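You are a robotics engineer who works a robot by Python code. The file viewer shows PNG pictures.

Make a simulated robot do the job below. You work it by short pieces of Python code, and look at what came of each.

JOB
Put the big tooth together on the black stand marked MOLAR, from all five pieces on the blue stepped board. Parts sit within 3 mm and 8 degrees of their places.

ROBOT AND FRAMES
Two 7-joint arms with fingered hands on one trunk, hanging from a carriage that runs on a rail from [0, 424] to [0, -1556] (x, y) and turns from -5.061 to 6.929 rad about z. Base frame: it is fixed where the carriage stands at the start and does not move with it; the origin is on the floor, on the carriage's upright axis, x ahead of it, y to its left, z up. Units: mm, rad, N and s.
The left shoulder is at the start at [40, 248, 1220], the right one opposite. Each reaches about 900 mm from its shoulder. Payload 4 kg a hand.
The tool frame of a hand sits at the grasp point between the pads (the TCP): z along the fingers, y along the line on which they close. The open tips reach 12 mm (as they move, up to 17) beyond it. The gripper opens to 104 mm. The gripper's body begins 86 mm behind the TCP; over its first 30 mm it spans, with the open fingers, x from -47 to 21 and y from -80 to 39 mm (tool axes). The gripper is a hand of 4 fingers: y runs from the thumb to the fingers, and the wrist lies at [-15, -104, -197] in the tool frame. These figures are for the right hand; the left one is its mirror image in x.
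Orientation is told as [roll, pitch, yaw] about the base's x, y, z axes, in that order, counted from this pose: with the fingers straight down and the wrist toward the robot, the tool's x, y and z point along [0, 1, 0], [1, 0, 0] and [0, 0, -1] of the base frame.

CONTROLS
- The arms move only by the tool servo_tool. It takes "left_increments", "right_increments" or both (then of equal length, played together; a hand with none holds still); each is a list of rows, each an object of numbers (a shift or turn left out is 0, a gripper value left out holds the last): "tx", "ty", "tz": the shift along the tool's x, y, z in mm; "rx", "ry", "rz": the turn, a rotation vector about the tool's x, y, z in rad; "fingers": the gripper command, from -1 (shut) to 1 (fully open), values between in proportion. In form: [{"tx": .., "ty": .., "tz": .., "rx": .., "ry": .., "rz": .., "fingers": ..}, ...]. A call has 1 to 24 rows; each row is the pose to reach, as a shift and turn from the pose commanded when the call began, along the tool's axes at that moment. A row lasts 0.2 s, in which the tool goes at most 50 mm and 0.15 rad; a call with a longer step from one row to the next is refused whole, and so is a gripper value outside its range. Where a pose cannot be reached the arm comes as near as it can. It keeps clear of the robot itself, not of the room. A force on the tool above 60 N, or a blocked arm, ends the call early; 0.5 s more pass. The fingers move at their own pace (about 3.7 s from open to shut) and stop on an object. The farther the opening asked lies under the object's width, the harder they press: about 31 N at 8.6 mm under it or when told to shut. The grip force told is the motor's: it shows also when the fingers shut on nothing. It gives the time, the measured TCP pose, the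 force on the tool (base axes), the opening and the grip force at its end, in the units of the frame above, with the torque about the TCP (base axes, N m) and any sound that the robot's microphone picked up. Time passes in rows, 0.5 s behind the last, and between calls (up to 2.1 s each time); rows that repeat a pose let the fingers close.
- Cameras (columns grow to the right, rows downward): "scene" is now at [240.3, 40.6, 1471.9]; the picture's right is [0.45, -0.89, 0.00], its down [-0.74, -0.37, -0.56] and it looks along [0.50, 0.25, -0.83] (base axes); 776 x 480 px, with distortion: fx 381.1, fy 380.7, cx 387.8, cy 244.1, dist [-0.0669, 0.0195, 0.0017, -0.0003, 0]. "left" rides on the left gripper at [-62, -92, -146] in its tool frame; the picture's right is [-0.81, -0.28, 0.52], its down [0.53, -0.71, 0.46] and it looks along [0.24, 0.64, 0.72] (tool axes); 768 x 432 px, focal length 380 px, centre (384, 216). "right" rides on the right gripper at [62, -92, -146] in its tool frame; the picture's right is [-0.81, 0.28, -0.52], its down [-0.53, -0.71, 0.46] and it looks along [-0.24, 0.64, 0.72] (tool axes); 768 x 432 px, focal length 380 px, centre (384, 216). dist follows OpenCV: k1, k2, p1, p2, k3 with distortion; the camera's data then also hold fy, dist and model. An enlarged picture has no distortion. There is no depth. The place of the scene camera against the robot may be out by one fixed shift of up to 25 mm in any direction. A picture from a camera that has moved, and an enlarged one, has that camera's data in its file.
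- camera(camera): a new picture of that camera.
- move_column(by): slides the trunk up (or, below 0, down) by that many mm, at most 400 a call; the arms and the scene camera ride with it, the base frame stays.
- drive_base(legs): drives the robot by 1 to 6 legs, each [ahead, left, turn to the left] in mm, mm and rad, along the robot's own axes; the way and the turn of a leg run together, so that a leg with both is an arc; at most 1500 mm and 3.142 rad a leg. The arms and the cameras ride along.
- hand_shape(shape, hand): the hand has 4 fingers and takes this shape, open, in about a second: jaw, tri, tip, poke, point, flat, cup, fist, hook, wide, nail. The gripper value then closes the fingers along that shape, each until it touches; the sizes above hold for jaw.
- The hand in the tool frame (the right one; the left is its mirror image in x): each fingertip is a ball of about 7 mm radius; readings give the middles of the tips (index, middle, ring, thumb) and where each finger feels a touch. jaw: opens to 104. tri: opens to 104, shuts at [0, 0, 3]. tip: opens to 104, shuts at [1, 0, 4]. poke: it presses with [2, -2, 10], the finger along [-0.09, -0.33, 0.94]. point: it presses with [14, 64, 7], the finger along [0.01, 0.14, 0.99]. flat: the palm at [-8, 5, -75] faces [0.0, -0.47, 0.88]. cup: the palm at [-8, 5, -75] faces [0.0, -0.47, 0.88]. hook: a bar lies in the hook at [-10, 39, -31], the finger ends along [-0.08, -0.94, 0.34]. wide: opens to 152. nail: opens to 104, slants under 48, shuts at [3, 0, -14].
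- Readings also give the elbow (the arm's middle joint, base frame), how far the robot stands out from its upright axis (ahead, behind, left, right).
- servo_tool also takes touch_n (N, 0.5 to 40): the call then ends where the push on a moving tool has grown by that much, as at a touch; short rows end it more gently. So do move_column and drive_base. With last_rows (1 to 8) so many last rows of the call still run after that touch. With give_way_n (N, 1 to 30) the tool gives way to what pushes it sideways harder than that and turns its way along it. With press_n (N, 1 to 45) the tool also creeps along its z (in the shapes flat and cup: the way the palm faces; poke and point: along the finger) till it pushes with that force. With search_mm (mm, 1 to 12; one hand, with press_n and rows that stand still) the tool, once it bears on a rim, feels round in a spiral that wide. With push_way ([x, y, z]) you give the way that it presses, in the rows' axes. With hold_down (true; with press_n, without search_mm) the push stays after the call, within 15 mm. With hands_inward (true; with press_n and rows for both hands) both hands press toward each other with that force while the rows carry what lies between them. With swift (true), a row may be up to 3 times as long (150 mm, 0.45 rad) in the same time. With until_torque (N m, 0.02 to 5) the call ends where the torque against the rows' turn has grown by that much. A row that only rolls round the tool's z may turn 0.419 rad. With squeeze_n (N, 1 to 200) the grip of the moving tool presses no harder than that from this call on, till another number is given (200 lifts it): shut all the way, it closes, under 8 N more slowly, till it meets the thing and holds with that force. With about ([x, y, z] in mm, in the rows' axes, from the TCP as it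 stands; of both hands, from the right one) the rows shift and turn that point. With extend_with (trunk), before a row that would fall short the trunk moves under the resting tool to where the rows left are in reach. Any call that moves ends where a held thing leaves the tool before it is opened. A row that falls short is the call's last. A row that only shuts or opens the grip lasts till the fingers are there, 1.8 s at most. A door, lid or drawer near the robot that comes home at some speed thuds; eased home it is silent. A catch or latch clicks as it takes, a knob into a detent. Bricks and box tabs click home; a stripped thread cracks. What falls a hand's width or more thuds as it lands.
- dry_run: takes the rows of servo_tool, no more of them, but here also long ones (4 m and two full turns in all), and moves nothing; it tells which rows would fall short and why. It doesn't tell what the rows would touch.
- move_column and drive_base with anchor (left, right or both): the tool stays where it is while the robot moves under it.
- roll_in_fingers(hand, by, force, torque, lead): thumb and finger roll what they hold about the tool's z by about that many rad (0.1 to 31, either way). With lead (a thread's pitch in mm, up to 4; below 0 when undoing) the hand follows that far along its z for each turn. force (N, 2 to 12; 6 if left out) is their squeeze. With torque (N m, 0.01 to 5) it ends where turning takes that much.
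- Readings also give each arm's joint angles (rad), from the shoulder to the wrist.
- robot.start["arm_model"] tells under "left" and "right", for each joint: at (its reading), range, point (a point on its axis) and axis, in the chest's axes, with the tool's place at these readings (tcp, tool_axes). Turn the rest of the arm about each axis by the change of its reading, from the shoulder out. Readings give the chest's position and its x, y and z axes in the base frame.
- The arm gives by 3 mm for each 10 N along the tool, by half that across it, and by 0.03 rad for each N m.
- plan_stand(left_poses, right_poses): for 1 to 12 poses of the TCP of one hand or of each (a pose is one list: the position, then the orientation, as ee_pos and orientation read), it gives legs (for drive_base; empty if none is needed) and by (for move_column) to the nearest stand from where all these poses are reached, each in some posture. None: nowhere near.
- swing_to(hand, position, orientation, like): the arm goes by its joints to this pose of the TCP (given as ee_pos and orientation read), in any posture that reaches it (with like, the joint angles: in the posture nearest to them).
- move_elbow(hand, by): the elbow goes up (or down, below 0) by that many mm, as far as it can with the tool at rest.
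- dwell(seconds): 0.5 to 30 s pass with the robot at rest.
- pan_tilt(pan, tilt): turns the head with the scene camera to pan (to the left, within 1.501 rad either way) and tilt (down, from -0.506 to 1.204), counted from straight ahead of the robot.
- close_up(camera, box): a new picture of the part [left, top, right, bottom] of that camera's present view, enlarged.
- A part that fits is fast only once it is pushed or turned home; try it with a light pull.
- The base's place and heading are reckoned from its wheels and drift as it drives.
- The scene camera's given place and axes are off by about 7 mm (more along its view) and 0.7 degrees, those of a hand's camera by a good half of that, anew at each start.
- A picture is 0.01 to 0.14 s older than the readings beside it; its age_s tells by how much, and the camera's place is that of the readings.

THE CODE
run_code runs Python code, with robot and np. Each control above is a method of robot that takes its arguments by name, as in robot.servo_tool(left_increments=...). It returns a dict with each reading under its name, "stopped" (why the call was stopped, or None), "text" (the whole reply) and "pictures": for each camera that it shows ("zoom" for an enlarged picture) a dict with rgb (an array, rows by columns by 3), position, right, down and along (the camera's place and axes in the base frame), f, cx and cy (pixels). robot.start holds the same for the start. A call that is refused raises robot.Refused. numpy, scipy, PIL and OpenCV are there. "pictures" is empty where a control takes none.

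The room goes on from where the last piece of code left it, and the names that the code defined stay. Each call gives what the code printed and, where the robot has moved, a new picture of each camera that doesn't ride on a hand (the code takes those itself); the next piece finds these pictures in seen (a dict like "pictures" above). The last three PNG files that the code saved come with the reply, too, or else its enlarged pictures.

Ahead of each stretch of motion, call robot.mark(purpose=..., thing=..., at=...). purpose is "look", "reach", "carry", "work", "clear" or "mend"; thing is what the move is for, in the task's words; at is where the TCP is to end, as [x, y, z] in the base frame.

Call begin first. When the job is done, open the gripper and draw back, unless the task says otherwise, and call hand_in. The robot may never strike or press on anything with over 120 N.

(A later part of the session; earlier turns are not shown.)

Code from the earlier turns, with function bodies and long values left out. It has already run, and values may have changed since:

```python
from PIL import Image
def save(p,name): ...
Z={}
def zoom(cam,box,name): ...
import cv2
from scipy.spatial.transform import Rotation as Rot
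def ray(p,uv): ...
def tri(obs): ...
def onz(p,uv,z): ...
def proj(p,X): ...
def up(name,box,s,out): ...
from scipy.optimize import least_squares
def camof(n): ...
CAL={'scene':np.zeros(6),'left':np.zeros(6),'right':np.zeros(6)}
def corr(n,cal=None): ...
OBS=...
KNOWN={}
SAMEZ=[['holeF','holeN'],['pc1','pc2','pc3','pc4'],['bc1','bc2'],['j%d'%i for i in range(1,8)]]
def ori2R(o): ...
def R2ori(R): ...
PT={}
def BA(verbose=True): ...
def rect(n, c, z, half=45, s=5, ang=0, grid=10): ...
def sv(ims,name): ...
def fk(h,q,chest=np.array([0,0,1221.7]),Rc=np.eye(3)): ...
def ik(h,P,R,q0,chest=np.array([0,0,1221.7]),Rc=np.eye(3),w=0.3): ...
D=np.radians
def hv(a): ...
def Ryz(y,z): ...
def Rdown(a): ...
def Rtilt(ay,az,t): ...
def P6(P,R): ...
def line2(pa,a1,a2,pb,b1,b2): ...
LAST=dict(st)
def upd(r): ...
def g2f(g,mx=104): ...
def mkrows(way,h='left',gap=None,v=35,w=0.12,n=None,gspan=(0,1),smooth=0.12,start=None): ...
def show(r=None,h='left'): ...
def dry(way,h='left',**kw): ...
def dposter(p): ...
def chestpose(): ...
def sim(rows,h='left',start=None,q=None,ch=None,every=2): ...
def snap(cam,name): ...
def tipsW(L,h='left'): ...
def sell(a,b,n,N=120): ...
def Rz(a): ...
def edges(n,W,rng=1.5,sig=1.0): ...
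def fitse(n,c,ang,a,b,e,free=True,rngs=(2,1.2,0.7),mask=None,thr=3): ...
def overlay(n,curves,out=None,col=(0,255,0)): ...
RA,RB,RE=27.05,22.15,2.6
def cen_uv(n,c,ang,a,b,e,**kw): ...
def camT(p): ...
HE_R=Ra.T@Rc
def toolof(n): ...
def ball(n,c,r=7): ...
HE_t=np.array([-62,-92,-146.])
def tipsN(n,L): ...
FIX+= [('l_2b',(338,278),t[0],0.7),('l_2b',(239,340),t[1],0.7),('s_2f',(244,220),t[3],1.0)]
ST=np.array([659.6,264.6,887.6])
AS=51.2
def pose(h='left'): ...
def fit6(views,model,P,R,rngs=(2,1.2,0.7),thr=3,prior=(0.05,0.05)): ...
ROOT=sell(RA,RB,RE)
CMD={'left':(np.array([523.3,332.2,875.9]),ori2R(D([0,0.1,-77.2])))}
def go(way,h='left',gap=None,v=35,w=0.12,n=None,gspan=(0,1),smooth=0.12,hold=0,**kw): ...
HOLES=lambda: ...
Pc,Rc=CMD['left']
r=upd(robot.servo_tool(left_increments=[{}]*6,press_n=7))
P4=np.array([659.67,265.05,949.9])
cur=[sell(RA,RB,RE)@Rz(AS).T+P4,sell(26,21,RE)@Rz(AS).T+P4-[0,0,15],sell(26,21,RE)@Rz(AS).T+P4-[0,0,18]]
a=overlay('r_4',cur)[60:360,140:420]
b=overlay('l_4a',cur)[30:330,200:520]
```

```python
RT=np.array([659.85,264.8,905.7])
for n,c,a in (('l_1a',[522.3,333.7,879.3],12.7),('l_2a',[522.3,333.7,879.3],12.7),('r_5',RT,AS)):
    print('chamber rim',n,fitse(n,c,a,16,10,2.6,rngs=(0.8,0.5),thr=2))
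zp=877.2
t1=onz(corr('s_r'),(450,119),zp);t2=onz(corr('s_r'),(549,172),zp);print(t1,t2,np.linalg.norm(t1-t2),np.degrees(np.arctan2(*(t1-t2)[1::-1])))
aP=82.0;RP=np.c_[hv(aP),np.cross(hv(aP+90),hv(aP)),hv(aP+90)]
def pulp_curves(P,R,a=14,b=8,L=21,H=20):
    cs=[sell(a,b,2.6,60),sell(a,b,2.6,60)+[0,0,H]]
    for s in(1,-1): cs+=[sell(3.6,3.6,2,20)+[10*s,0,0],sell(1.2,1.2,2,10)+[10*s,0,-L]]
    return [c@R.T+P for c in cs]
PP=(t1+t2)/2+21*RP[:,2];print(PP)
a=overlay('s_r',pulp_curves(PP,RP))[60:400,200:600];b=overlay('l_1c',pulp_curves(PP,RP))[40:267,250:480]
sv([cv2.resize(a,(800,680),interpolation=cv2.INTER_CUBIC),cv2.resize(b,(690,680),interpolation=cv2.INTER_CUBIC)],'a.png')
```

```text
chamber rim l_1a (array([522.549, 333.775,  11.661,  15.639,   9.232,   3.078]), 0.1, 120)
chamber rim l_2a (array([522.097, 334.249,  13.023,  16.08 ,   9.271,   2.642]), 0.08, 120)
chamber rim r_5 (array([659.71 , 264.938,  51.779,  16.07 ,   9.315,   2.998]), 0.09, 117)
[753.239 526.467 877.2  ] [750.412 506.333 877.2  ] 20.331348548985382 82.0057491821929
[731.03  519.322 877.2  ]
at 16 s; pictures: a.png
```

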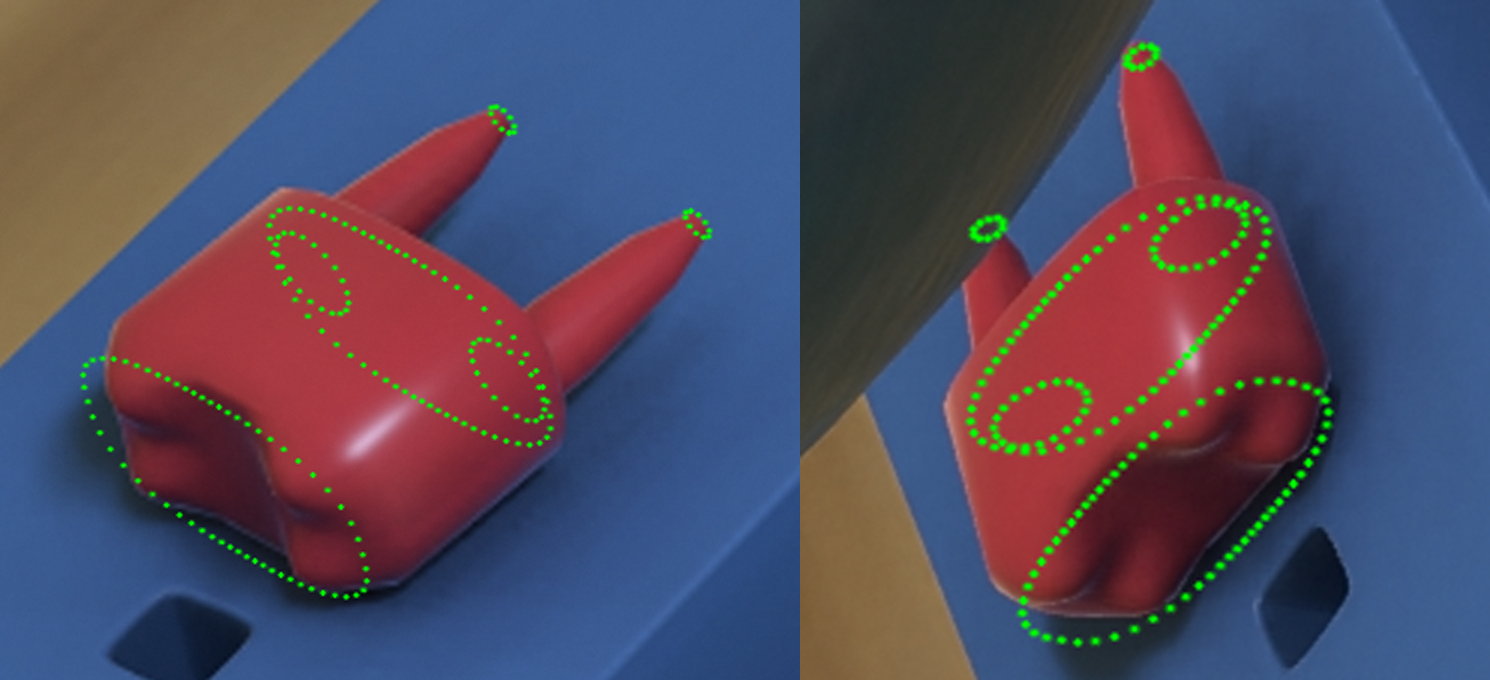

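```python
PP=(t1+t2)/2+19.6*RP[:,2]
RA_=Rtilt(aP,aP-90,45);ballc=PP+14*RP[:,2];Pg=ballc-3.5*RA_[:,2];Ppre=Pg-30*RA_[:,2];print(ballc,Pg,Ppre)
Pc,Rc=CMD['left'];s0=(Pc+[0,0,45],Rc)
rows=mkrows([(Ppre+[-20,-30,55],Rtilt(70,-20,38)),(Ppre,RA_)],start=s0,w=0.13);print(len(rows))
q=sim(rows,start=s0,every=3)
RA2=Rtilt(AS-180,AS-90,45);Ph=RT+[0,0,30]
Rm=RA_@Rot.from_rotvec([0,0,D(100)]).as_matrix();print(Rm)
Rm=Rz(-15)@Rm
s1=(Pg,RA_)
rows=mkrows([(Pg+[0,0,40],RA_),([720,390,990],Rm),(Ph+[0,0,30],RA2),(Ph,RA2)],start=s1,w=0.13);print(len(rows))
q=sim(rows,start=s1,q=q,every=3)
```

```text
[718.553 521.076 877.2  ] [716.102 521.421 879.675] [695.095 524.373 900.888]
22
0 [661. 268. 947.] [ 0.77  0.56 -0.42  1.38  1.   -1.33 -0.38] 0.0 elb [ 256.  410. 1039.] dpost 178 323
3 [663. 298. 948.] [ 0.67  0.6  -0.33  1.45  0.94 -1.25 -0.18] 0.0 elb [ 233.  424. 1026.] dpost 160 287
6 [666. 339. 950.] [ 0.55  0.62 -0.2   1.53  0.81 -1.16  0.13] 0.0 elb [ 206.  433. 1010.] dpost 145 248
9 [668. 380. 951.] [ 0.45  0.6  -0.08  1.58  0.63 -1.11  0.45] 0.0 elb [186. 429. 993.] dpost 140 221
12 [671. 421. 953.] [ 0.4   0.54  0.02  1.61  0.41 -1.12  0.76] 0.0 elb [178. 415. 977.] dpost 146 205
15 [673. 463. 955.] [ 0.41  0.46  0.1   1.59  0.18 -1.16  1.05] 0.0 elb [183. 394. 967.] dpost 159 198
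18 [682. 503. 936.] [ 0.43  0.37  0.16  1.5  -0.06 -1.12  1.34] 0.0 elb [193. 369. 960.] dpost 179 189
21 [695. 524. 901.] [ 0.44  0.31  0.19  1.37 -0.23 -0.99  1.53] 0.0 elb [199. 352. 956.] dpost 192 178
[[ 0.259  0.665  0.7  ]
 [ 0.958 -0.269 -0.098]
 [ 0.123  0.696 -0.707]]
36
0 [716. 521. 887.] [ 0.5   0.3   0.16  1.25 -0.26 -0.93  1.56] 0.0 elb [216. 348. 965.] dpost 200 188
3 [716. 515. 915.] [ 0.48  0.33  0.14  1.33 -0.22 -0.93  1.48] 0.0 elb [209. 356. 964.] dpost 192 191
6 [717. 494. 933.] [ 0.4   0.42  0.06  1.42 -0.09 -0.76  1.32] 0.0 elb [182. 383. 961.] dpost 166 177
9 [718. 469. 948.] [ 0.34  0.6  -0.08  1.46  0.1  -0.53  1.14] 0.0 elb [159. 429. 978.] dpost 133 158
12 [718. 444. 961.] [ 0.39  0.84 -0.34  1.44  0.29 -0.25  1.01] 0.0 elb [ 152.  484. 1026.] dpost 107 142
15 [719. 419. 974.] [ 0.69  1.06 -0.84  1.37  0.36  0.05  1.  ] 0.0 elb [ 168.  521. 1097.] dpost 106 136
18 [716. 393. 983.] [ 0.98  1.1  -1.2   1.28  0.12  0.33  1.1 ] 0.0 elb [ 189.  524. 1134.] dpost 120 142
21 [708. 365. 984.] [ 1.1   1.06 -1.32  1.19 -0.08  0.6   1.06] 0.0 elb [ 208.  516. 1144.] dpost 131 156
24 [694. 337. 980.] [ 1.17  1.   -1.37  1.1  -0.24  0.85  0.93] 0.0 elb [ 228.  504. 1148.] dpost 144 179
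27 [680. 308. 974.] [ 1.24  0.92 -1.42  1.03 -0.41  1.05  0.78] 0.0 elb [ 250.  488. 1155.] dpost 161 212
30 [668. 281. 965.] [ 1.31  0.86 -1.48  1.   -0.56  1.19  0.64] 0.0 elb [ 269.  473. 1164.] dpost 179 250
33 [660. 265. 953.] [ 1.34  0.81 -1.51  1.   -0.65  1.25  0.55] 0.0 elb [ 279.  463. 1167.] dpost 189 273
35 [660. 265. 936.] [ 1.31  0.8  -1.51  0.98 -0.65  1.24  0.51] 0.0 elb [ 281.  459. 1160.] dpost 190 268
at 16 s; pictures: none, as the robot has not moved
```

```python
Pc,Rc=CMD['left']
robot.mark(purpose='clear',thing='root piece of the big tooth',at=[661,265,950])
f=g2f(60)
rows=[{'fingers':g2f(52)}]+[{'tz':-z,'fingers':g2f(g)} for z,g in((3,56),(12,61),(26,66),(40,71),(48,76))]
r=upd(robot.servo_tool(left_increments=rows));show()
robot.mark(purpose='reach',thing='red pulp piece of the big tooth',at=[float(x) for x in Pg.round()])
r=upd(robot.hand_shape(shape='tip',hand='left'));show()
CMD['left']=pose();print(CMD['left'][0])
zoom('scene',[330,180,430,260],'s_6')
zoom('right',[20,40,200,210],'r_6')
zoom('left',[320,200,540,380],'l_6')
Pr,Rr=fit6([('l_6',None),('s_6',None),('r_6',None)],ROOT,RT,Rz(AS))
r=dry([(Ppre+[-20,-30,55],Rtilt(70,-20,38)),(Ppre,RA_)],w=0.125,start=CMD['left'])
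```

```text
t 19.9 stopped None pos [659.4, 266.6, 947.2] ori [ -0.2   0.1 -39. ] F [0.8, 0.6, -1.0] gap 76.1 grip 0.1 
 elbow [258.1, 412.2, 1037.2] q [0.78, 0.559, -0.422, 1.377, 1.004, -1.347, -0.401] chest [0.4, -0.2, 1221.2] 
 tips [[-9.4, 45.0, 4.4], [9.3, 44.9, 3.3], [24.6, -6.5, -54.6], [0.3, -46.4, 2.2]]
t 20.8 stopped None pos [659.5, 266.4, 947.0] ori [ -0.2   0.1 -39.2] F [0.7, 1.1, 0.4] gap 98.2 grip 0.2 
 elbow [258.1, 412.2, 1037.2] q [0.78, 0.559, -0.422, 1.375, 1.004, -1.347, -0.401] chest [0.4, -0.2, 1221.2] 
 tips [[-0.4, 58.0, 3.0], [9.9, -3.9, -44.9], [24.6, -6.5, -54.6], [0.1, -59.4, 2.2]]
[660.141 265.643 947.136]
s_6 5.99 times; it has an f, cx and cy of its own 2281.4 434.7 385.7 (481, 776, 3)
r_6 2.54 times; it has an f, cx and cy of its own 964.3 975.8 447.2 (432, 768, 3)
l_6 2.40 times; it has an f, cx and cy of its own 910.8 273.6 38.4 (432, 768, 3)
fit [659.84 264.86 905.81] [-0.47 -0.11 52.14] res 0.17
22 every row is in reach
left fingertips at the last pose, as now bent (base frame): [[704.0, 582.0, 900.0], [656.0, 526.0, 927.0], [637.0, 525.0, 923.0], [688.0, 466.0, 900.0]]
at 21 s; pictures: scene, s_6.png, r_6.png, l_6.png
```

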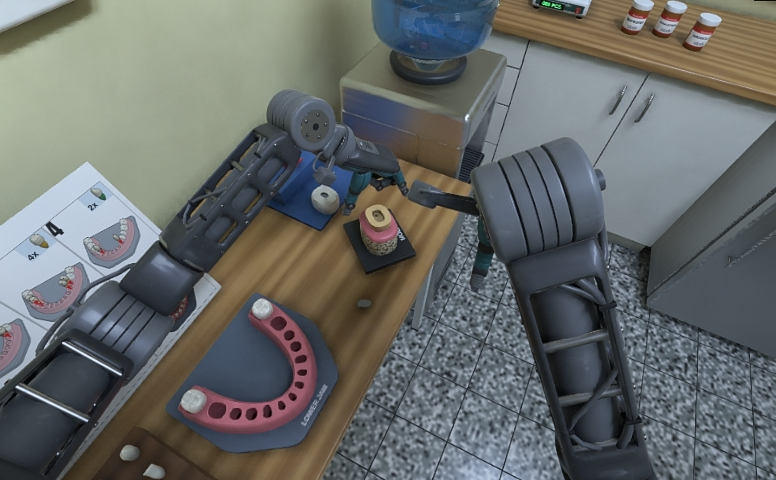

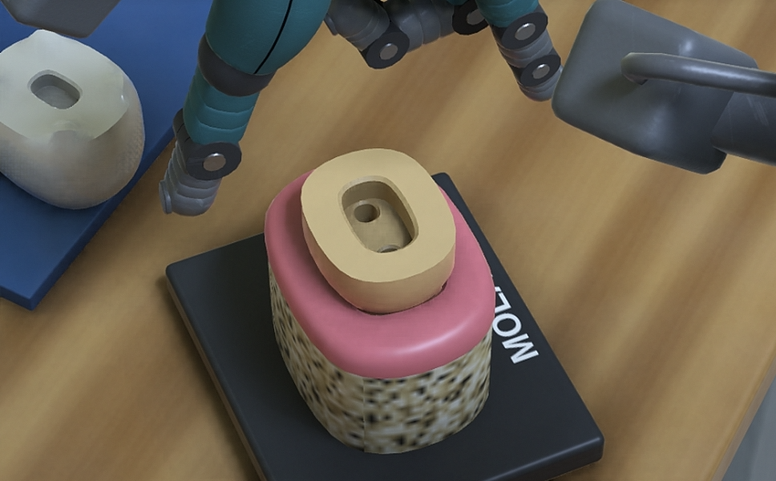

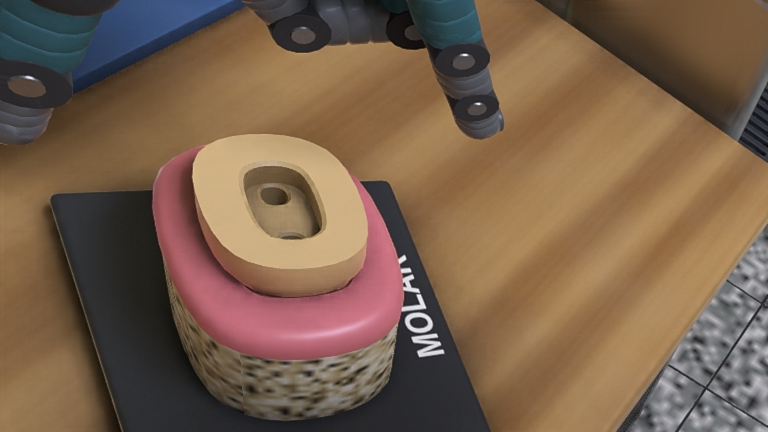

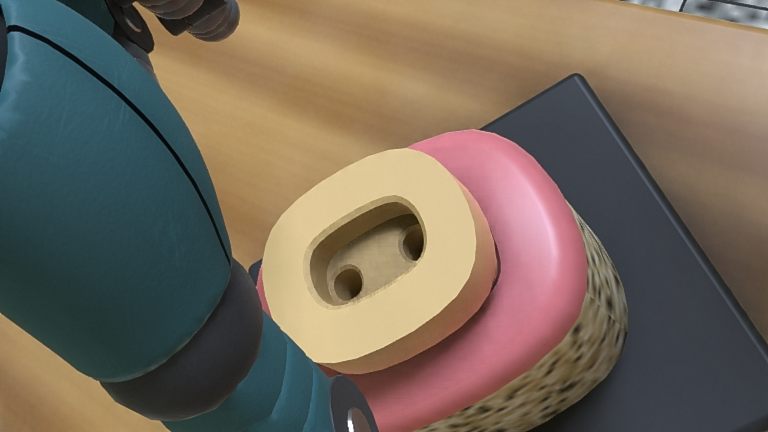

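```python
Q=np.array([[-0.084,0.827,0.574,2.477,1.009,-1.808,0.372],[0.323,0.899,-0.061,2.014,1.101,-1.45,-0.044],[0.459,0.805,-0.246,1.559,1.459,-1.557,-1.105],[0.442,0.78,-0.271,1.529,1.428,-1.518,-1.133],[0.784,0.557,-0.428,1.37,1.0,-1.346,-0.4],[0.73,0.543,-0.436,1.332,0.988,-1.269,-0.442]])
for a,b in zip(Q[:-1],Q[1:]):
    s=fk('left',a)[:2];q=a.copy()
    for r in mkrows([fk('left',b)[:2]],start=s,n=14):
        q,e=ik('left',s[0]+s[1]@[r['tx'],r['ty'],r['tz']],s[1]@Rot.from_rotvec([r['rx'],r['ry'],r['rz']]).as_matrix(),q)
    print((q-b).round(2),fk('left',q)[2][3].round(),fk('left',b)[2][3].round())
m1=tri([(corr('s_j'),(312,68)),(corr('l_j'),(163,143)),(corr('l_2'),(672,262))]);print(m1,onz(corr('s_j'),(97,345),m1[0][2]))
```

```text
[-0.   -0.06  0.04 -0.   -0.04 -0.05 -0.03] [ 138.  488. 1024.] [ 134.  501. 1039.]
[-0.   -0.01  0.01  0.   -0.01 -0.01 -0.  ] [ 169.  475. 1026.] [ 169.  477. 1028.]
[-0. -0.  0. -0. -0. -0. -0.] [ 168.  471. 1021.] [ 168.  471. 1021.]
[-0.01 -0.01  0.02 -0.   -0.02 -0.01 -0.01] [ 259.  405. 1039.] [ 259.  409. 1042.]
[ 0.  0. -0. -0.  0.  0.  0.] [ 251.  405. 1028.] [ 251.  405. 1028.]
(array([409.332, 355.89 , 880.188]), [1.55, 0.84, 2.1]) [240.35  356.007 880.188]
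at 21 s; pictures: none, as the robot has not moved
```

```python
def simq(way,start,q,ch,n=24):
    c,Rc=ch;out=[]
    for r in mkrows(way,start=start,n=n):
        q,e=ik('left',start[0]+start[1]@[r['tx'],r['ty'],r['tz']],start[1]@Rot.from_rotvec([r['rx'],r['ry'],r['rz']]).as_matrix(),q,c,Rc)
        pts=fk('left',q,c,Rc)[2];out.append([e,pts[3][2],dposter(pts[3]),min(dposter(pts[4]),dposter(pts[5]),dposter((pts[4]+pts[5])/2))])
    o=np.array(out);print('  q',q.round(2),'err',o[:,0].max().round(1),'elb',pts[3].round(),'min z',o[:,1].min().round(),'dpost',o[:,2].min().round(),o[:,3].min().round());return q
def elbow_up(q,dz,ch):
    P,R,pts=fk('left',q,*ch);z=pts[3][2]+dz
    def f(x):
        p,r,pp=fk('left',x,*ch);return np.r_[p-P,200*Rot.from_matrix(r@R.T).as_rotvec(),pp[3][2]-z]
    return least_squares(f,q).x
qn=np.array(LAST['left_joint angles']);c0,Rc0=chestpose()
Pm=np.array([690,400,975.])
for dz,de in((60,0),(0,50),(0,70)):
    print(dz,de);ch=(c0+[0,0,dz],Rc0);q=elbow_up(qn,de,ch);s=(CMD['left'][0]+[0,0,dz],CMD['left'][1])
    q=simq([(Ppre+[-20,-30,55],Rtilt(70,-20,38)),(Ppre,RA_),(Pg,RA_)],s,q,ch)
    q=simq([(Pg+[0,0,40],RA_),(Pm,Rdown(-23))],(Pg,RA_),q,ch)
    q=simq([(Ph+[0,0,30],RA2),(RT+[0,0,8],RA2)],(Pm,Rdown(-23)),q,ch)
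```

```text
60 0
  q [ 0.5   0.23  0.23  1.08 -0.37 -0.74  1.59] err 0.0 elb [ 218.  329. 1020.] min z 1007.0 dpost 168.0 165.0
  q [ 0.8   0.64 -0.36  1.12  0.98 -1.2  -0.43] err 0.0 elb [ 252.  432. 1116.] min z 1019.0 dpost 168.0 145.0
  q [ 0.82  0.46 -0.39  0.78  1.56 -1.55 -2.63] err 0.0 elb [ 277.  382. 1101.] min z 1089.0 dpost 181.0 164.0
0 50
  q [ 0.53  0.65 -0.34  1.24 -0.01 -0.96  1.98] err 0.0 elb [ 200.  437. 1009.] min z 1009.0 dpost 104.0 110.0
  q [ 1.01  0.82 -0.71  1.17  1.23 -1.16 -0.29] err 0.0 elb [ 252.  472. 1114.] min z 1010.0 dpost 114.0 105.0
  q [ 0.89  0.6  -0.6   0.94  1.79 -1.51 -2.49] err 0.0 elb [ 272.  418. 1067.] min z 1067.0 dpost 141.0 135.0
0 70
  q [ 0.61  0.77 -0.57  1.24  0.08 -0.95  2.13] err 0.0 elb [ 202.  463. 1036.] min z 1036.0 dpost 103.0 106.0
  q [ 1.08  0.87 -0.87  1.17  1.33 -1.09 -0.27] err 0.0 elb [ 250.  481. 1132.] min z 1038.0 dpost 113.0 104.0
  q [ 0.93  0.64 -0.7   0.94  1.88 -1.46 -2.5 ] err 0.0 elb [ 272.  426. 1076.] min z 1076.0 dpost 140.0 134.0
at 21 s; pictures: none, as the robot has not moved
```

```python
r=upd(robot.move_column(by=50));show()
P,R=pose();print(P);CMD['left']=((P+CMD['left'][0]+[0,0,LAST['chest position'][2]-1221.2])/2,R)
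r=go([(Ppre+[-20,-30,55],Rtilt(70,-20,38)),(Ppre,RA_)],w=0.125,gap=46,gspan=(0,0.8))
snap('left','l_7')
uv=proj(corr('l_7'),PP)[0];print(uv)
zoom('left',[int(uv[0]-90),int(uv[1]-65),int(uv[0]+90),int(uv[1]+65)],'l_7a')
zoom('scene',[250,125,330,205],'s_7')
```

```text
t 22.1 stopped None pos [660.0, 265.4, 997.2] ori [ -0.2   0.  -39. ] F [0.1, 0.2, 1.0] gap 98.2 grip 0.0 
 elbow [258.8, 410.3, 1086.9] q [0.784, 0.56, -0.426, 1.375, 1.005, -1.346, -0.401] chest [0.3, 0.7, 1269.4] 
 tips [[0.2, 58.0, 1.9], [9.1, -4.0, -46.6], [24.6, -6.5, -54.6], [0.1, -59.4, 2.2]]
[659.765 265.5   997.251]
t 27.0 stopped None pos [694.3, 525.6, 904.6] ori [-45.1  -0.1  82.2] F [0.5, 0.8, -1.0] gap 46.2 grip 0.0 
 elbow [194.2, 337.4, 997.4] q [0.419, 0.26, 0.225, 1.292, -0.286, -0.869, 1.545] chest [0.2, 0.6, 1269.4] 
 tips [[0.8, 29.7, 3.5], [9.1, -4.0, -46.6], [25.1, -6.9, -56.2], [-0.1, -31.4, 3.2]]
[434.934 303.785]
l_7a 3.32 times; it has an f, cx and cy of its own 1261.0 217.8 -73.1 (432, 768, 3)
s_7 5.87 times; it has an f, cx and cy of its own 2235.4 968.4 711.4 (481, 776, 3)
at 27 s; pictures: scene, l_7.png, l_7a.png, s_7.png
```

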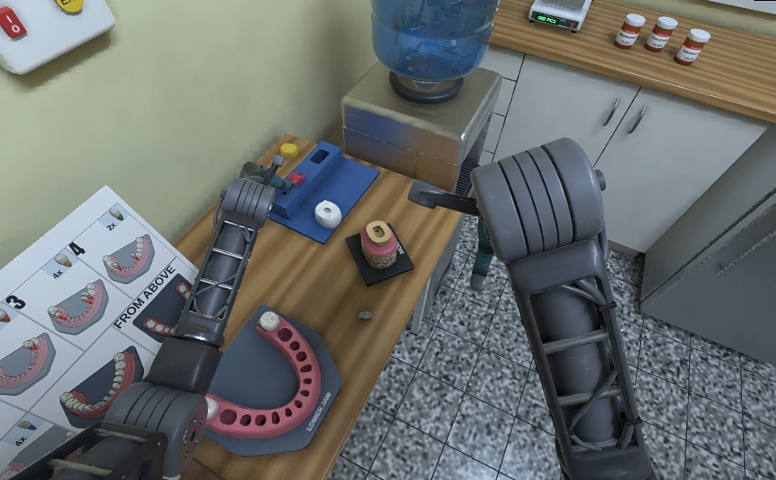

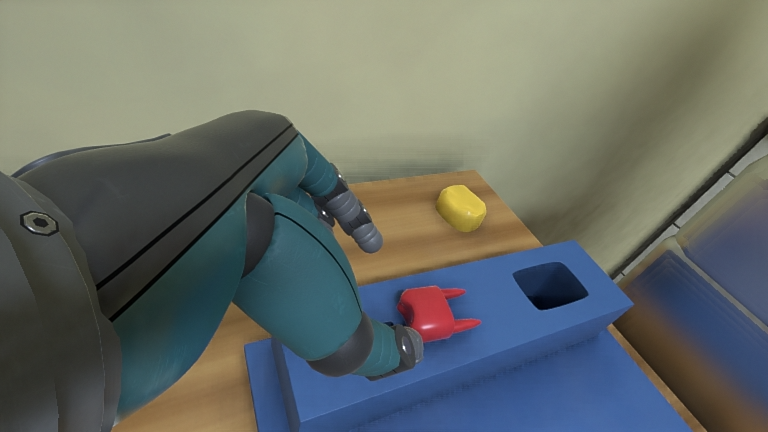

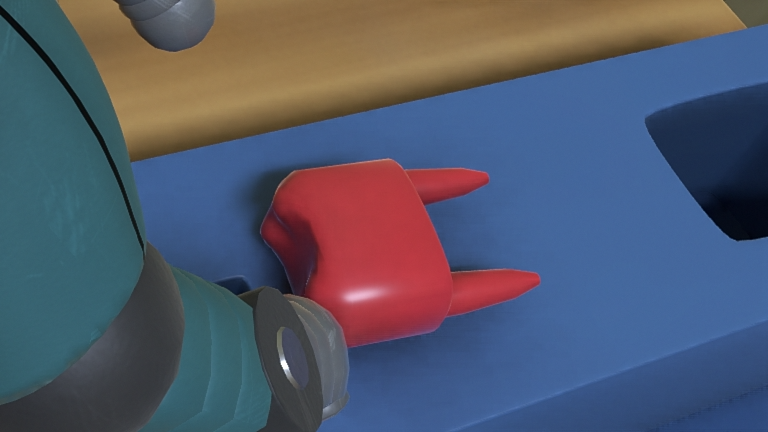

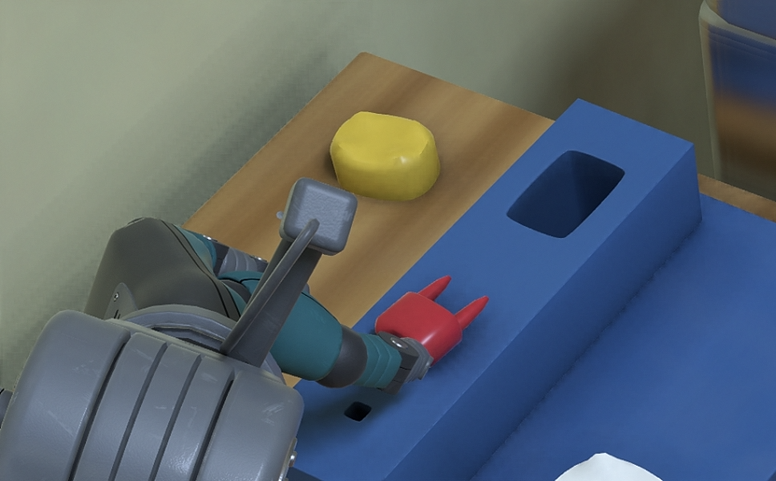

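```python
print(toolof('l_7')[0],toolof('l_7a')[0],pose()[0])
zoom('left',[420,160,520,240],'l_7y')
zoom('left',[490,225,650,325],'l_7b')
print(toolof('l_7b')[0])
print('tipR',tri([(corr('s_r'),(550,171)),(corr('l_1c'),(362,58)),(corr('l_7a'),(538.5,277.5)),(corr('s_7'),(487,297))]))
print('tipL',tri([(corr('s_r'),(451,118)),(corr('l_7a'),(488,177.5)),(corr('s_7'),(449,277))]))
t=tipsN('l_7a',LAST)
overlay('l_7a',pulp_curves(PP,RP,14.5,8.5,20,18)+[ball('l_7a',t[0]),ball('l_7a',t[3])],'a.png');
```

```text
[695.08  524.726 904.778] [695.08  524.726 904.778] [694.69  525.163 904.689]
l_7y 5.40 times; it has an f, cx and cy of its own 2049.2 -80.4 302.4 (432, 768, 3)
l_7b 4.32 times; it has an f, cx and cy of its own 1639.4 -419.5 -38.9 (432, 768, 3)
[695.08  524.726 904.778]
tipR (array([745.323, 501.106, 883.555]), [0.22, 2.5, 3.29, 0.66])
tipL (array([738.914, 512.06 , 895.73 ]), [0.84, 1.72, 1.01])
at 27 s; pictures: l_7y.png, l_7b.png, a.png
```

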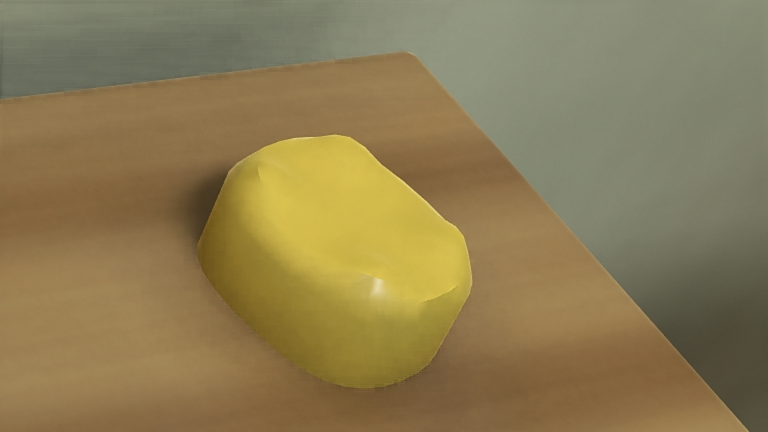

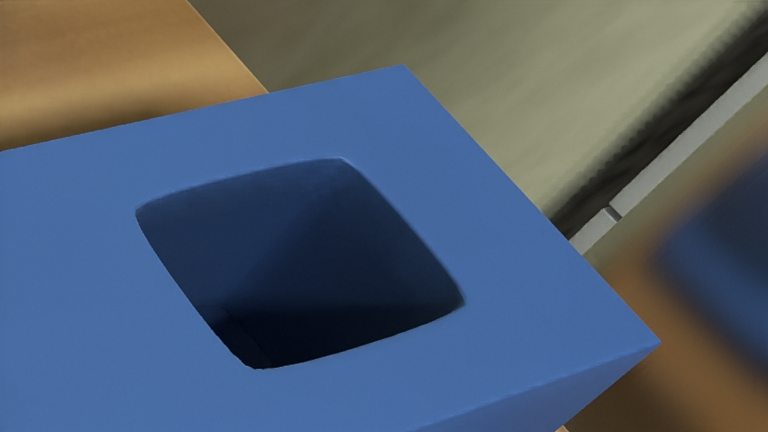

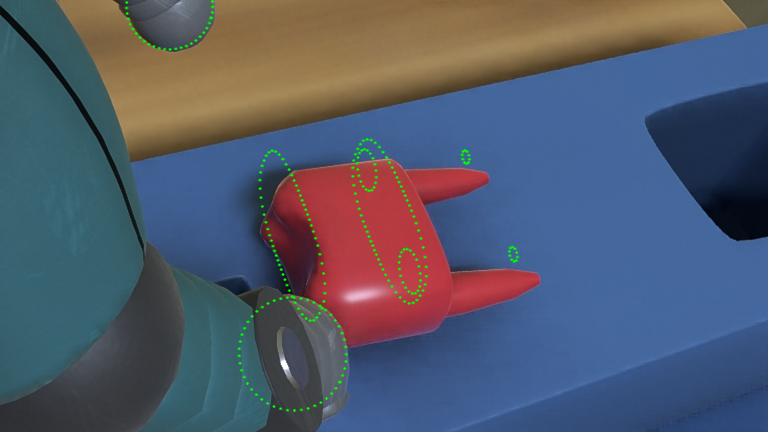

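```python
OBS['ptip']=[('s_r',(550,171)),('l_1c',(362,58)),('l_7a',(538.5,277.5)),('s_7',(487,297))]
OBS['ptipL']=[('s_r',(451,118)),('l_7a',(488,177.5)),('s_7',(449,277))]
OBS['sc2']=[('s_a',(520,73)),('s_7',(578,98.5)),('l_7b',(404,64.5))]
OBS['sc3']=[('s_a',(656,125)),('s_7',(693,143.5)),('l_7b',(660,342))]
OBS['tc2']=[('s_y',(331,8)),('s_7',(362,52)),('l_7y',(411,52))]
OBS['bh1']=[('s_a',(434,206)),('s_7',(507,215)),('l_7b',(135,211))]
SAMEZ[-1]+=['sc2','sc3','bh1'];SAMEZ.append(['ptip','ptipL']);SAMEZ.append(['tc','tc2'])
OBS['rt']=[cen_uv(n,RT,AS+0.5,RA,RB,RE,free=False) for n in ('l_6','s_6','r_6')]
OBS['rt4']=[cen_uv(n,P4,AS,RA,RB,RE,free=False,mask=(lambda E:(E[:,0]>330)|((E[:,1]<130)&(E[:,0]>200))) if n[0]=='l' else None) for n in ('l_4a','s_4','r_4')]
zoom('scene',[330,195,430,275],'s_7s');zoom('right',[40,60,220,230],'r_7s')
OBS['rt']+=[cen_uv(n,RT,AS+0.5,RA,RB,RE,free=False,rngs=(3,2,1.2,0.7)) for n in ('s_7s','r_7s')]
FIX+=[('l_7a',(172,7),t[0],0.7)]
PE={}
def pkey(n): return n[0]+str(tuple(np.round(Z[n]['position'],1)))
def corr(n,cal=None,pe=None):
    cal=CAL if cal is None else cal;pe=PE if pe is None else pe
    p=Z[n];c=cal[camof(n)]+pe.get(pkey(n),0)
    o,R=camT(p);R2=R@Rot.from_rotvec(c[3:]).as_matrix()
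    q=dict(p);q['position']=o+R@c[:3];q['right'],q['down'],q['along']=R2.T
    return q
def BA(verbose=True,sp=0.8,sr=0.1):
    names=list(OBS);cams=list(CAL);pics=sorted({n for k in names for n,_ in OBS[k]}|{f[0] for f in FIX});keys=sorted({pkey(n) for n in pics})
    X0=[PT[k] if k in PT else tri([(corr(n),uv) for n,uv in OBS[k]])[0] for k in names]
    x0=np.r_[np.concatenate([CAL[c] for c in cams]+[PE.get(k,np.zeros(6)) for k in keys]),np.ravel(X0)];nc=6*(len(cams)+len(keys))
    base={n:camT(Z[n]) for n in pics};ki={n:keys.index(pkey(n)) for n in pics}
    ob=[(n,uv,i) for i,k in enumerate(names) for n,uv in OBS[k]]+[(n,uv,-1) for n,uv,_,_ in FIX];no=len(ob)-len(FIX)
    O=np.array([base[n][0] for n,_,_ in ob]);RR=np.array([base[n][1] for n,_,_ in ob]);ci=np.array([cams.index(camof(n)) for n,_,_ in ob]);kk=np.array([ki[n] for n,_,_ in ob]);pi=np.array([i for _,_,i in ob])
    XY=np.array([[(uv[0]-Z[n]['cx'])/Z[n]['f'],(uv[1]-Z[n]['cy'])/Z[n]['f']] for n,uv,_ in ob]);sg=np.r_[np.full(no,0.35),[f[3] for f in FIX]]
    use=np.r_[np.ones(no),[0 if f[0][0]=='l' else 1 for f in FIX]];XF=np.array([f[2] for f in FIX])
    def res(x,det=False):
        C=x[:nc].reshape(-1,6);X=x[nc:].reshape(-1,3);c=C[ci]+C[3+kk]*use[:,None];W=np.r_[X[pi[:no]],XF]
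        v=Rot.from_rotvec(c[:,3:]).apply(np.einsum('nij,ni->nj',RR,W-O)-c[:,:3],inverse=True);e=v[:,:2]-XY*v[:,2:]
        r=list((e/sg[:,None]).ravel())
        for k,(P,s) in KNOWN.items(): r+=[(X[names.index(k)][i]-P[i])/s for i in range(3) if not np.isnan(P[i])]
        for G in SAMEZ:
            z=np.array([X[names.index(k)][2] for k in G]);r+=list((z-z.mean())/0.3)
        for i,cn in enumerate(cams): r+=list(C[i,:3]/(14 if cn=='scene' else 3))+list(C[i,3:]/D(0.6 if cn=='scene' else 0.3))
        r+=list((C[3:,:3]/sp).ravel())+list((C[3:,3:]/D(sr)).ravel())
        return (C,X,e) if det else np.array(r)
    s=least_squares(res,x0,loss='soft_l1',f_scale=2,x_scale=np.r_[np.tile([1,1,1,.002,.002,.002],nc//6),np.ones(len(x0)-nc)])
    C,X,e=res(s.x,True);CAL.update(dict(zip(cams,C[:3])));PE.update(dict(zip(keys,C[3:])));PT.update(dict(zip(names,X)))
    if verbose:
        for k,c in zip(cams+[[n for n in pics if pkey(n)==k][0] for k in keys],C):print(k,c[:3].round(1),np.degrees(c[3:]).round(2))
        for i,k in enumerate(names):print(k,X[i].round(1),np.linalg.norm(e[pi==i],axis=1).round(2))
        print(e[no:].round(1).tolist(),s.cost)
BA()
```

```text
l_6 [661.005 263.755  51.261  27.052  22.238   2.638] 0.06 120
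s_6 [659.853 265.128  51.494  27.05   22.149   2.6  ] 0.07 120
r_6 [659.843 264.763  51.66   27.051  22.152   2.637] 0.04 120
l_4a [659.812 265.02   50.718  27.05   22.149   2.598] 0.06 60
s_4 [659.324 265.503  50.644  27.052  21.974   2.602] 0.05 119
r_4 [659.674 264.993  50.992  27.053  22.145   2.603] 0.11 120
s_7s 5.99 times; it has an f, cx and cy of its own 2283.9 434.8 295.4 (481, 776, 3)
r_7s 2.54 times; it has an f, cx and cy of its own 964.3 975.8 396.4 (432, 768, 3)
s_7s [659.25  264.956  51.354  27.049  22.148   2.597] 0.06 120
r_7s [658.431 262.772  51.353  27.05   22.149   2.599] 0.06 120
scene [  1.7 -10.7   9.6] [ 0.79  0.63 -0.23]
left [-0.6  1.9 -2.3] [0.3  0.49 0.19]
right [-2.6  4.3 -2.7] [-0.5  -0.32  0.01]
l_a [ 0.4  0.1 -0.3] [-0.01  0.03  0.  ]
l_1a [ 0.3 -0.1 -0.2] [0.04 0.01 0.02]
l_2a [-0.8  0.   0.2] [ 0.02 -0.04 -0.01]
l_6 [ 0.5  0.4 -0.1] [-0.03  0.03 -0.  ]
l_4a [-0.1 -0.1  0. ] [ 0.   -0.01  0.  ]
l_7a [-1.2 -0.5  0.4] [ 0.02 -0.03  0.01]
r_7s [-0.2 -0.5 -0.2] [ 0.05 -0.03  0.03]
r_4 [-0.1  0.3  0. ] [-0.02 -0.01 -0.02]
r_6 [0.1 0.5 0. ] [-0.08  0.01 -0.01]
s_7 [-0.  -0.1 -0. ] [0.03 0.02 0.03]
s_4 [-0.  -0.1 -0. ] [ 0.02 -0.    0.  ]
s_2f [ 0.   0.  -0.1] [-0.01  0.01 -0.01]
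s_1f [-0.  0. -0.] [-0.04 -0.01 -0.01]
s_a [0.  0.1 0.2] [ 0.02  0.   -0.02]
holeF [668.1 273.3 888.3] [0.2  0.4  0.48]
holeN [650.6 251.9 888.4] [0.13 0.06 0.07 0.23]
pc1 [576.5 246.3 832.6] [0.58 0.46 1.25 0.33]
pc2 [661.3 179.3 832.8] [0.25 0.37 0.06 0.22]
pc3 [657.5 346.2 832.8] [0.29 0.33 0.34 0.43]
pc4 [741.2 278.2 832.7] [0.29 0.26]
fill [516.2 217.8 834.1] [0.8  0.22 0.27 0.32 0.15]
root [523.  332.3 879.5] [0.16 0.27 0.15 0.16]
white [690.7 409.3 861.3] [0. 0.]
bc1 [625.8 384.4 826.1] [0.13 0.14]
bc2 [886.8 377.1 826.1] [0.33 0.55 0.16]
tc [908.4 145.  817.2] [0.28 0.39 0.19 0.23]
j1 [403.6 320.2 866.1] [0.4  0.14 0.43]
j2 [394.3 291.9 866. ] [0.2  0.2  0.06]
j3 [383.6 270.9 866. ] [0.24 0.24 0.15 0.05]
j4 [369.7 252.3 866. ] [0.48 0.37 0.1 ]
j5 [352.9 238.4 866.2] [0.35 0.24 0.08]
j6 [334.7 231.  866. ] [0.52 0.21 0.22]
j7 [315.1 231.1 865.9] [0.42 0.28]
h1 [702.6 518.9 869.7] [0.1  0.12]
h2 [682.5 519.4 869.7] [0.11 0.11]
sc [647.1 491.  869.7] [0.19 0.21]
sb [647.1 491.4 826.2] [0.48 0.38]
ptip [750.5 502.8 879.2] [0.13 0.42 0.21 0.09]
pin1 [ 536.8  296.5 1034.5] [0.03 0.03]
pin2 [ 541.7  295.3 1009.6] [0.08 0.08]
pin3 [ 464.   344.2 1019.5] [0.02 0.02]
canal [532.8 334.4 869.3] [0.09 0.35 0.32]
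pin4 [514.1 289.  940. ] [0.01 0.01]
pin5 [515.8 290.1 914.3] [0.09 0.09]
ptipL [753.1 522.5 879.3] [0.09 0.2  0.17]
sc2 [878.2 542.4 869.7] [0.1  0.04 0.05]
sc3 [876.1 482.8 869.7] [0.07 0.12 0.08]
tc2 [909.7 692.4 817.2] [0.38 0.23 0.12]
bh1 [802.2 529.4 869.7] [0.12 0.27 0.14]
rt [660.5 263.1 905.8] [0.12 0.1  0.04 0.1  0.1 ]
rt4 [660.6 264.1 949.9] [0.03 0.02 0.05]
[[-2.8, 1.0], [-0.9, 0.3], [1.0, -0.8], [0.2, 0.2], [-1.1, 1.1], [-0.5, 0.8]] 48.73388042315737
at 27 s; pictures: s_7s.png, r_7s.png
```

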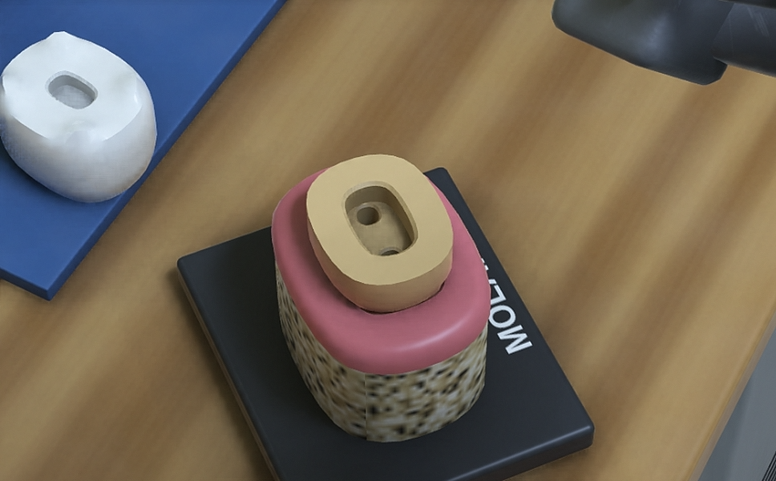

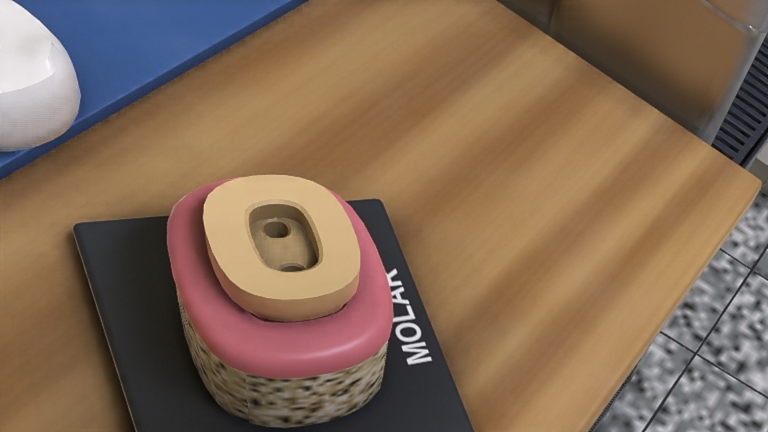

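```python
def tooltrue(n):
    p=corr(n);o,R=camT(p);c=CAL['left'];Rn=R@Rot.from_rotvec(c[3:]).as_matrix().T;on=o-Rn@c[:3];Rt=Rn@HE_R.T;return on-Rt@HE_t,Rt
for n in ('l_a','l_1a','l_2a','l_4a','l_6','l_7a'): print(n,tooltrue(n)[0],toolof(n)[0])
CMD['left']=(CMD['left'][0]+[0,0,0.9],CMD['left'][1])
RT=PT['rt'].copy();AS=51.2
d=PT['ptipL']-PT['ptip'];aP=np.degrees(np.arctan2(d[1],d[0]));print(aP,np.linalg.norm(d))
RP=np.c_[hv(aP),np.cross(hv(aP+90),hv(aP)),hv(aP+90)]
PP=(PT['ptip']+PT['ptipL'])/2+18.5*RP[:,2]-[0,0,0.7]
cs=pulp_curves(PP,RP,14.5,8.5,18.5,18)
a=overlay('s_r',cs)[60:400,200:600];b=overlay('l_7a',cs)[110:380,230:560]
sv([cv2.resize(a,(720,612),interpolation=cv2.INTER_CUBIC),cv2.resize(b,(748,612),interpolation=cv2.INTER_CUBIC)],'a.png')
```

```text
l_a [ 377.397  382.021 1066.429] [ 377.862  382.408 1066.5  ]
l_1a [ 511.619  328.992 1001.122] [ 511.874  329.346 1001.051]
l_2a [522.1   336.223 903.687] [521.264 336.421 903.318]
l_4a [660.84 264.25 945.79] [660.69  264.243 945.675]
l_6 [660.156 265.114 946.86 ] [660.783 264.886 947.273]
l_7a [694.155 525.939 904.621] [695.08  524.726 904.778]
82.3187892166622 19.89363406784633
at 27 s; pictures: a.png
```

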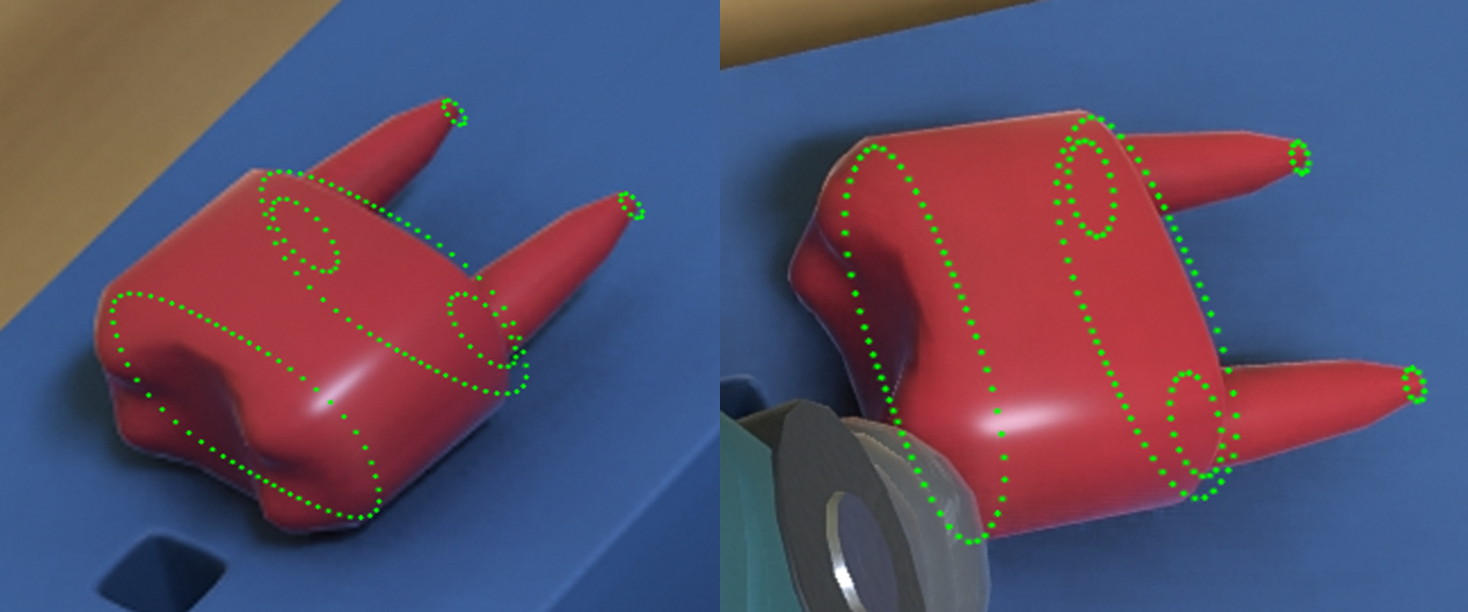

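```python
PP=(PT['ptip']+PT['ptipL'])/2+19.4*RP[:,2]-[0,0,0.7]+0.3*RP[:,0]
RA_=Rtilt(aP,aP-90,45);ballc=PP+13.8*RP[:,2];Pg=ballc-3.5*RA_[:,2];print(ballc,Pg)
r=go([(Pg,RA_)],v=8,gap=40,gspan=(0.3,1))
print(tipsW(LAST)[[0,3]],pose()[0])
zoom('left',[310,195,490,325],'l_8a')
t=tipsN('l_8a',LAST)
overlay('l_8a',pulp_curves(PP,RP,14.5,8.5,19.4,18)+[ball('l_8a',t[0]),ball('l_8a',t[3])],'a.png');
```

```text
[718.944 517.392 878.57 ] [716.491 517.723 881.045]
t 28.6 stopped None pos [714.4, 518.9, 883.3] ori [-45.1  -0.2  82.7] F [-0.9, -0.2, 1.5] gap 41.2 grip 0.0 
 elbow [213.2, 332.5, 1005.0] q [0.49, 0.239, 0.209, 1.141, -0.361, -0.796, 1.602] chest [0.4, 0.9, 1269.5] 
 tips [[-0.1, 26.2, 4.2], [9.1, -4.0, -46.6], [26.0, -7.2, -55.1], [-1.0, -28.1, 3.8]]
left_touch [None, None, None, [4.1, -31.1, 11.3]]
[[720.761 544.507 880.484]
 [714.189 490.602 881.241]] [714.64  518.538 883.602]
l_8a 3.32 times; it has an f, cx and cy of its own 1261.0 330.8 69.8 (432, 768, 3)
at 29 s; pictures: scene, l_8a.png, a.png
```

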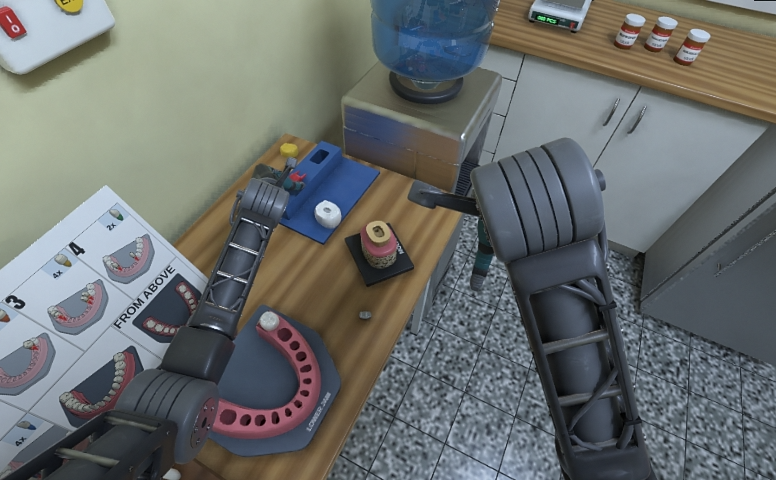

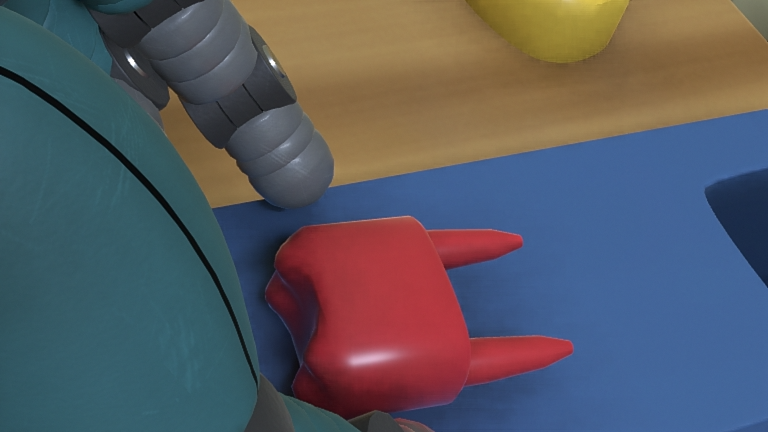

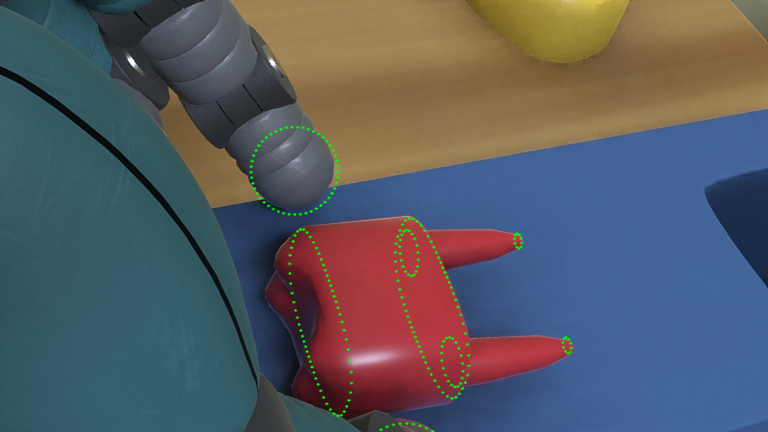

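```python
def grip(gap,sq,d=(0,0,0),n=2,h='left'):
    Pc,Rc=CMD[h];t=Rc.T@np.array(d,float);row={'tx':float(t[0]),'ty':float(t[1]),'tz':float(t[2]),'fingers':g2f(gap)}
    r=upd(robot.servo_tool(**{h+'_increments':[row]*n},squeeze_n=sq));CMD[h]=(Pc+d,Rc);show(h=h);print(r.get(h+'_touch'),r.get(h+'_mean force'));return r
r=grip(18,8,(0,-1,0.5))
zoom('left',[310,195,490,325],'l_9a')
zoom('scene',[260,145,330,205],'s_9')
t=tipsN('l_9a',LAST)
overlay('l_9a',pulp_curves(PP,RP,14.5,8.5,19.4,18)+[ball('l_9a',t[0]),ball('l_9a',t[3])],'a.png');
```

```text
t 29.4 stopped None pos [713.7, 518.3, 883.0] ori [-45.   -0.3  82.6] F [-0.6, 0.4, 0.1] gap 31.0 grip 3.3 
 elbow [215.6, 329.4, 1007.9] q [0.492, 0.237, 0.208, 1.14, -0.365, -0.796, 1.604] chest [0.4, 0.7, 1269.4] 
 tips [[-0.4, 20.0, 2.7], [9.4, -4.5, -51.1], [25.5, -6.8, -58.6], [-1.6, -20.5, 2.3]]
[[-1.0, 14.1, 2.5], None, None, [-0.7, -15.5, 2.8]] None
l_9a 3.32 times; it has an f, cx and cy of its own 1261.0 330.8 69.8 (432, 768, 3)
s_9 7.85 times; it has an f, cx and cy of its own 2990.1 1122.7 789.3 (481, 776, 3)
at 29 s; pictures: scene, l_9a.png, s_9.png, a.png
```

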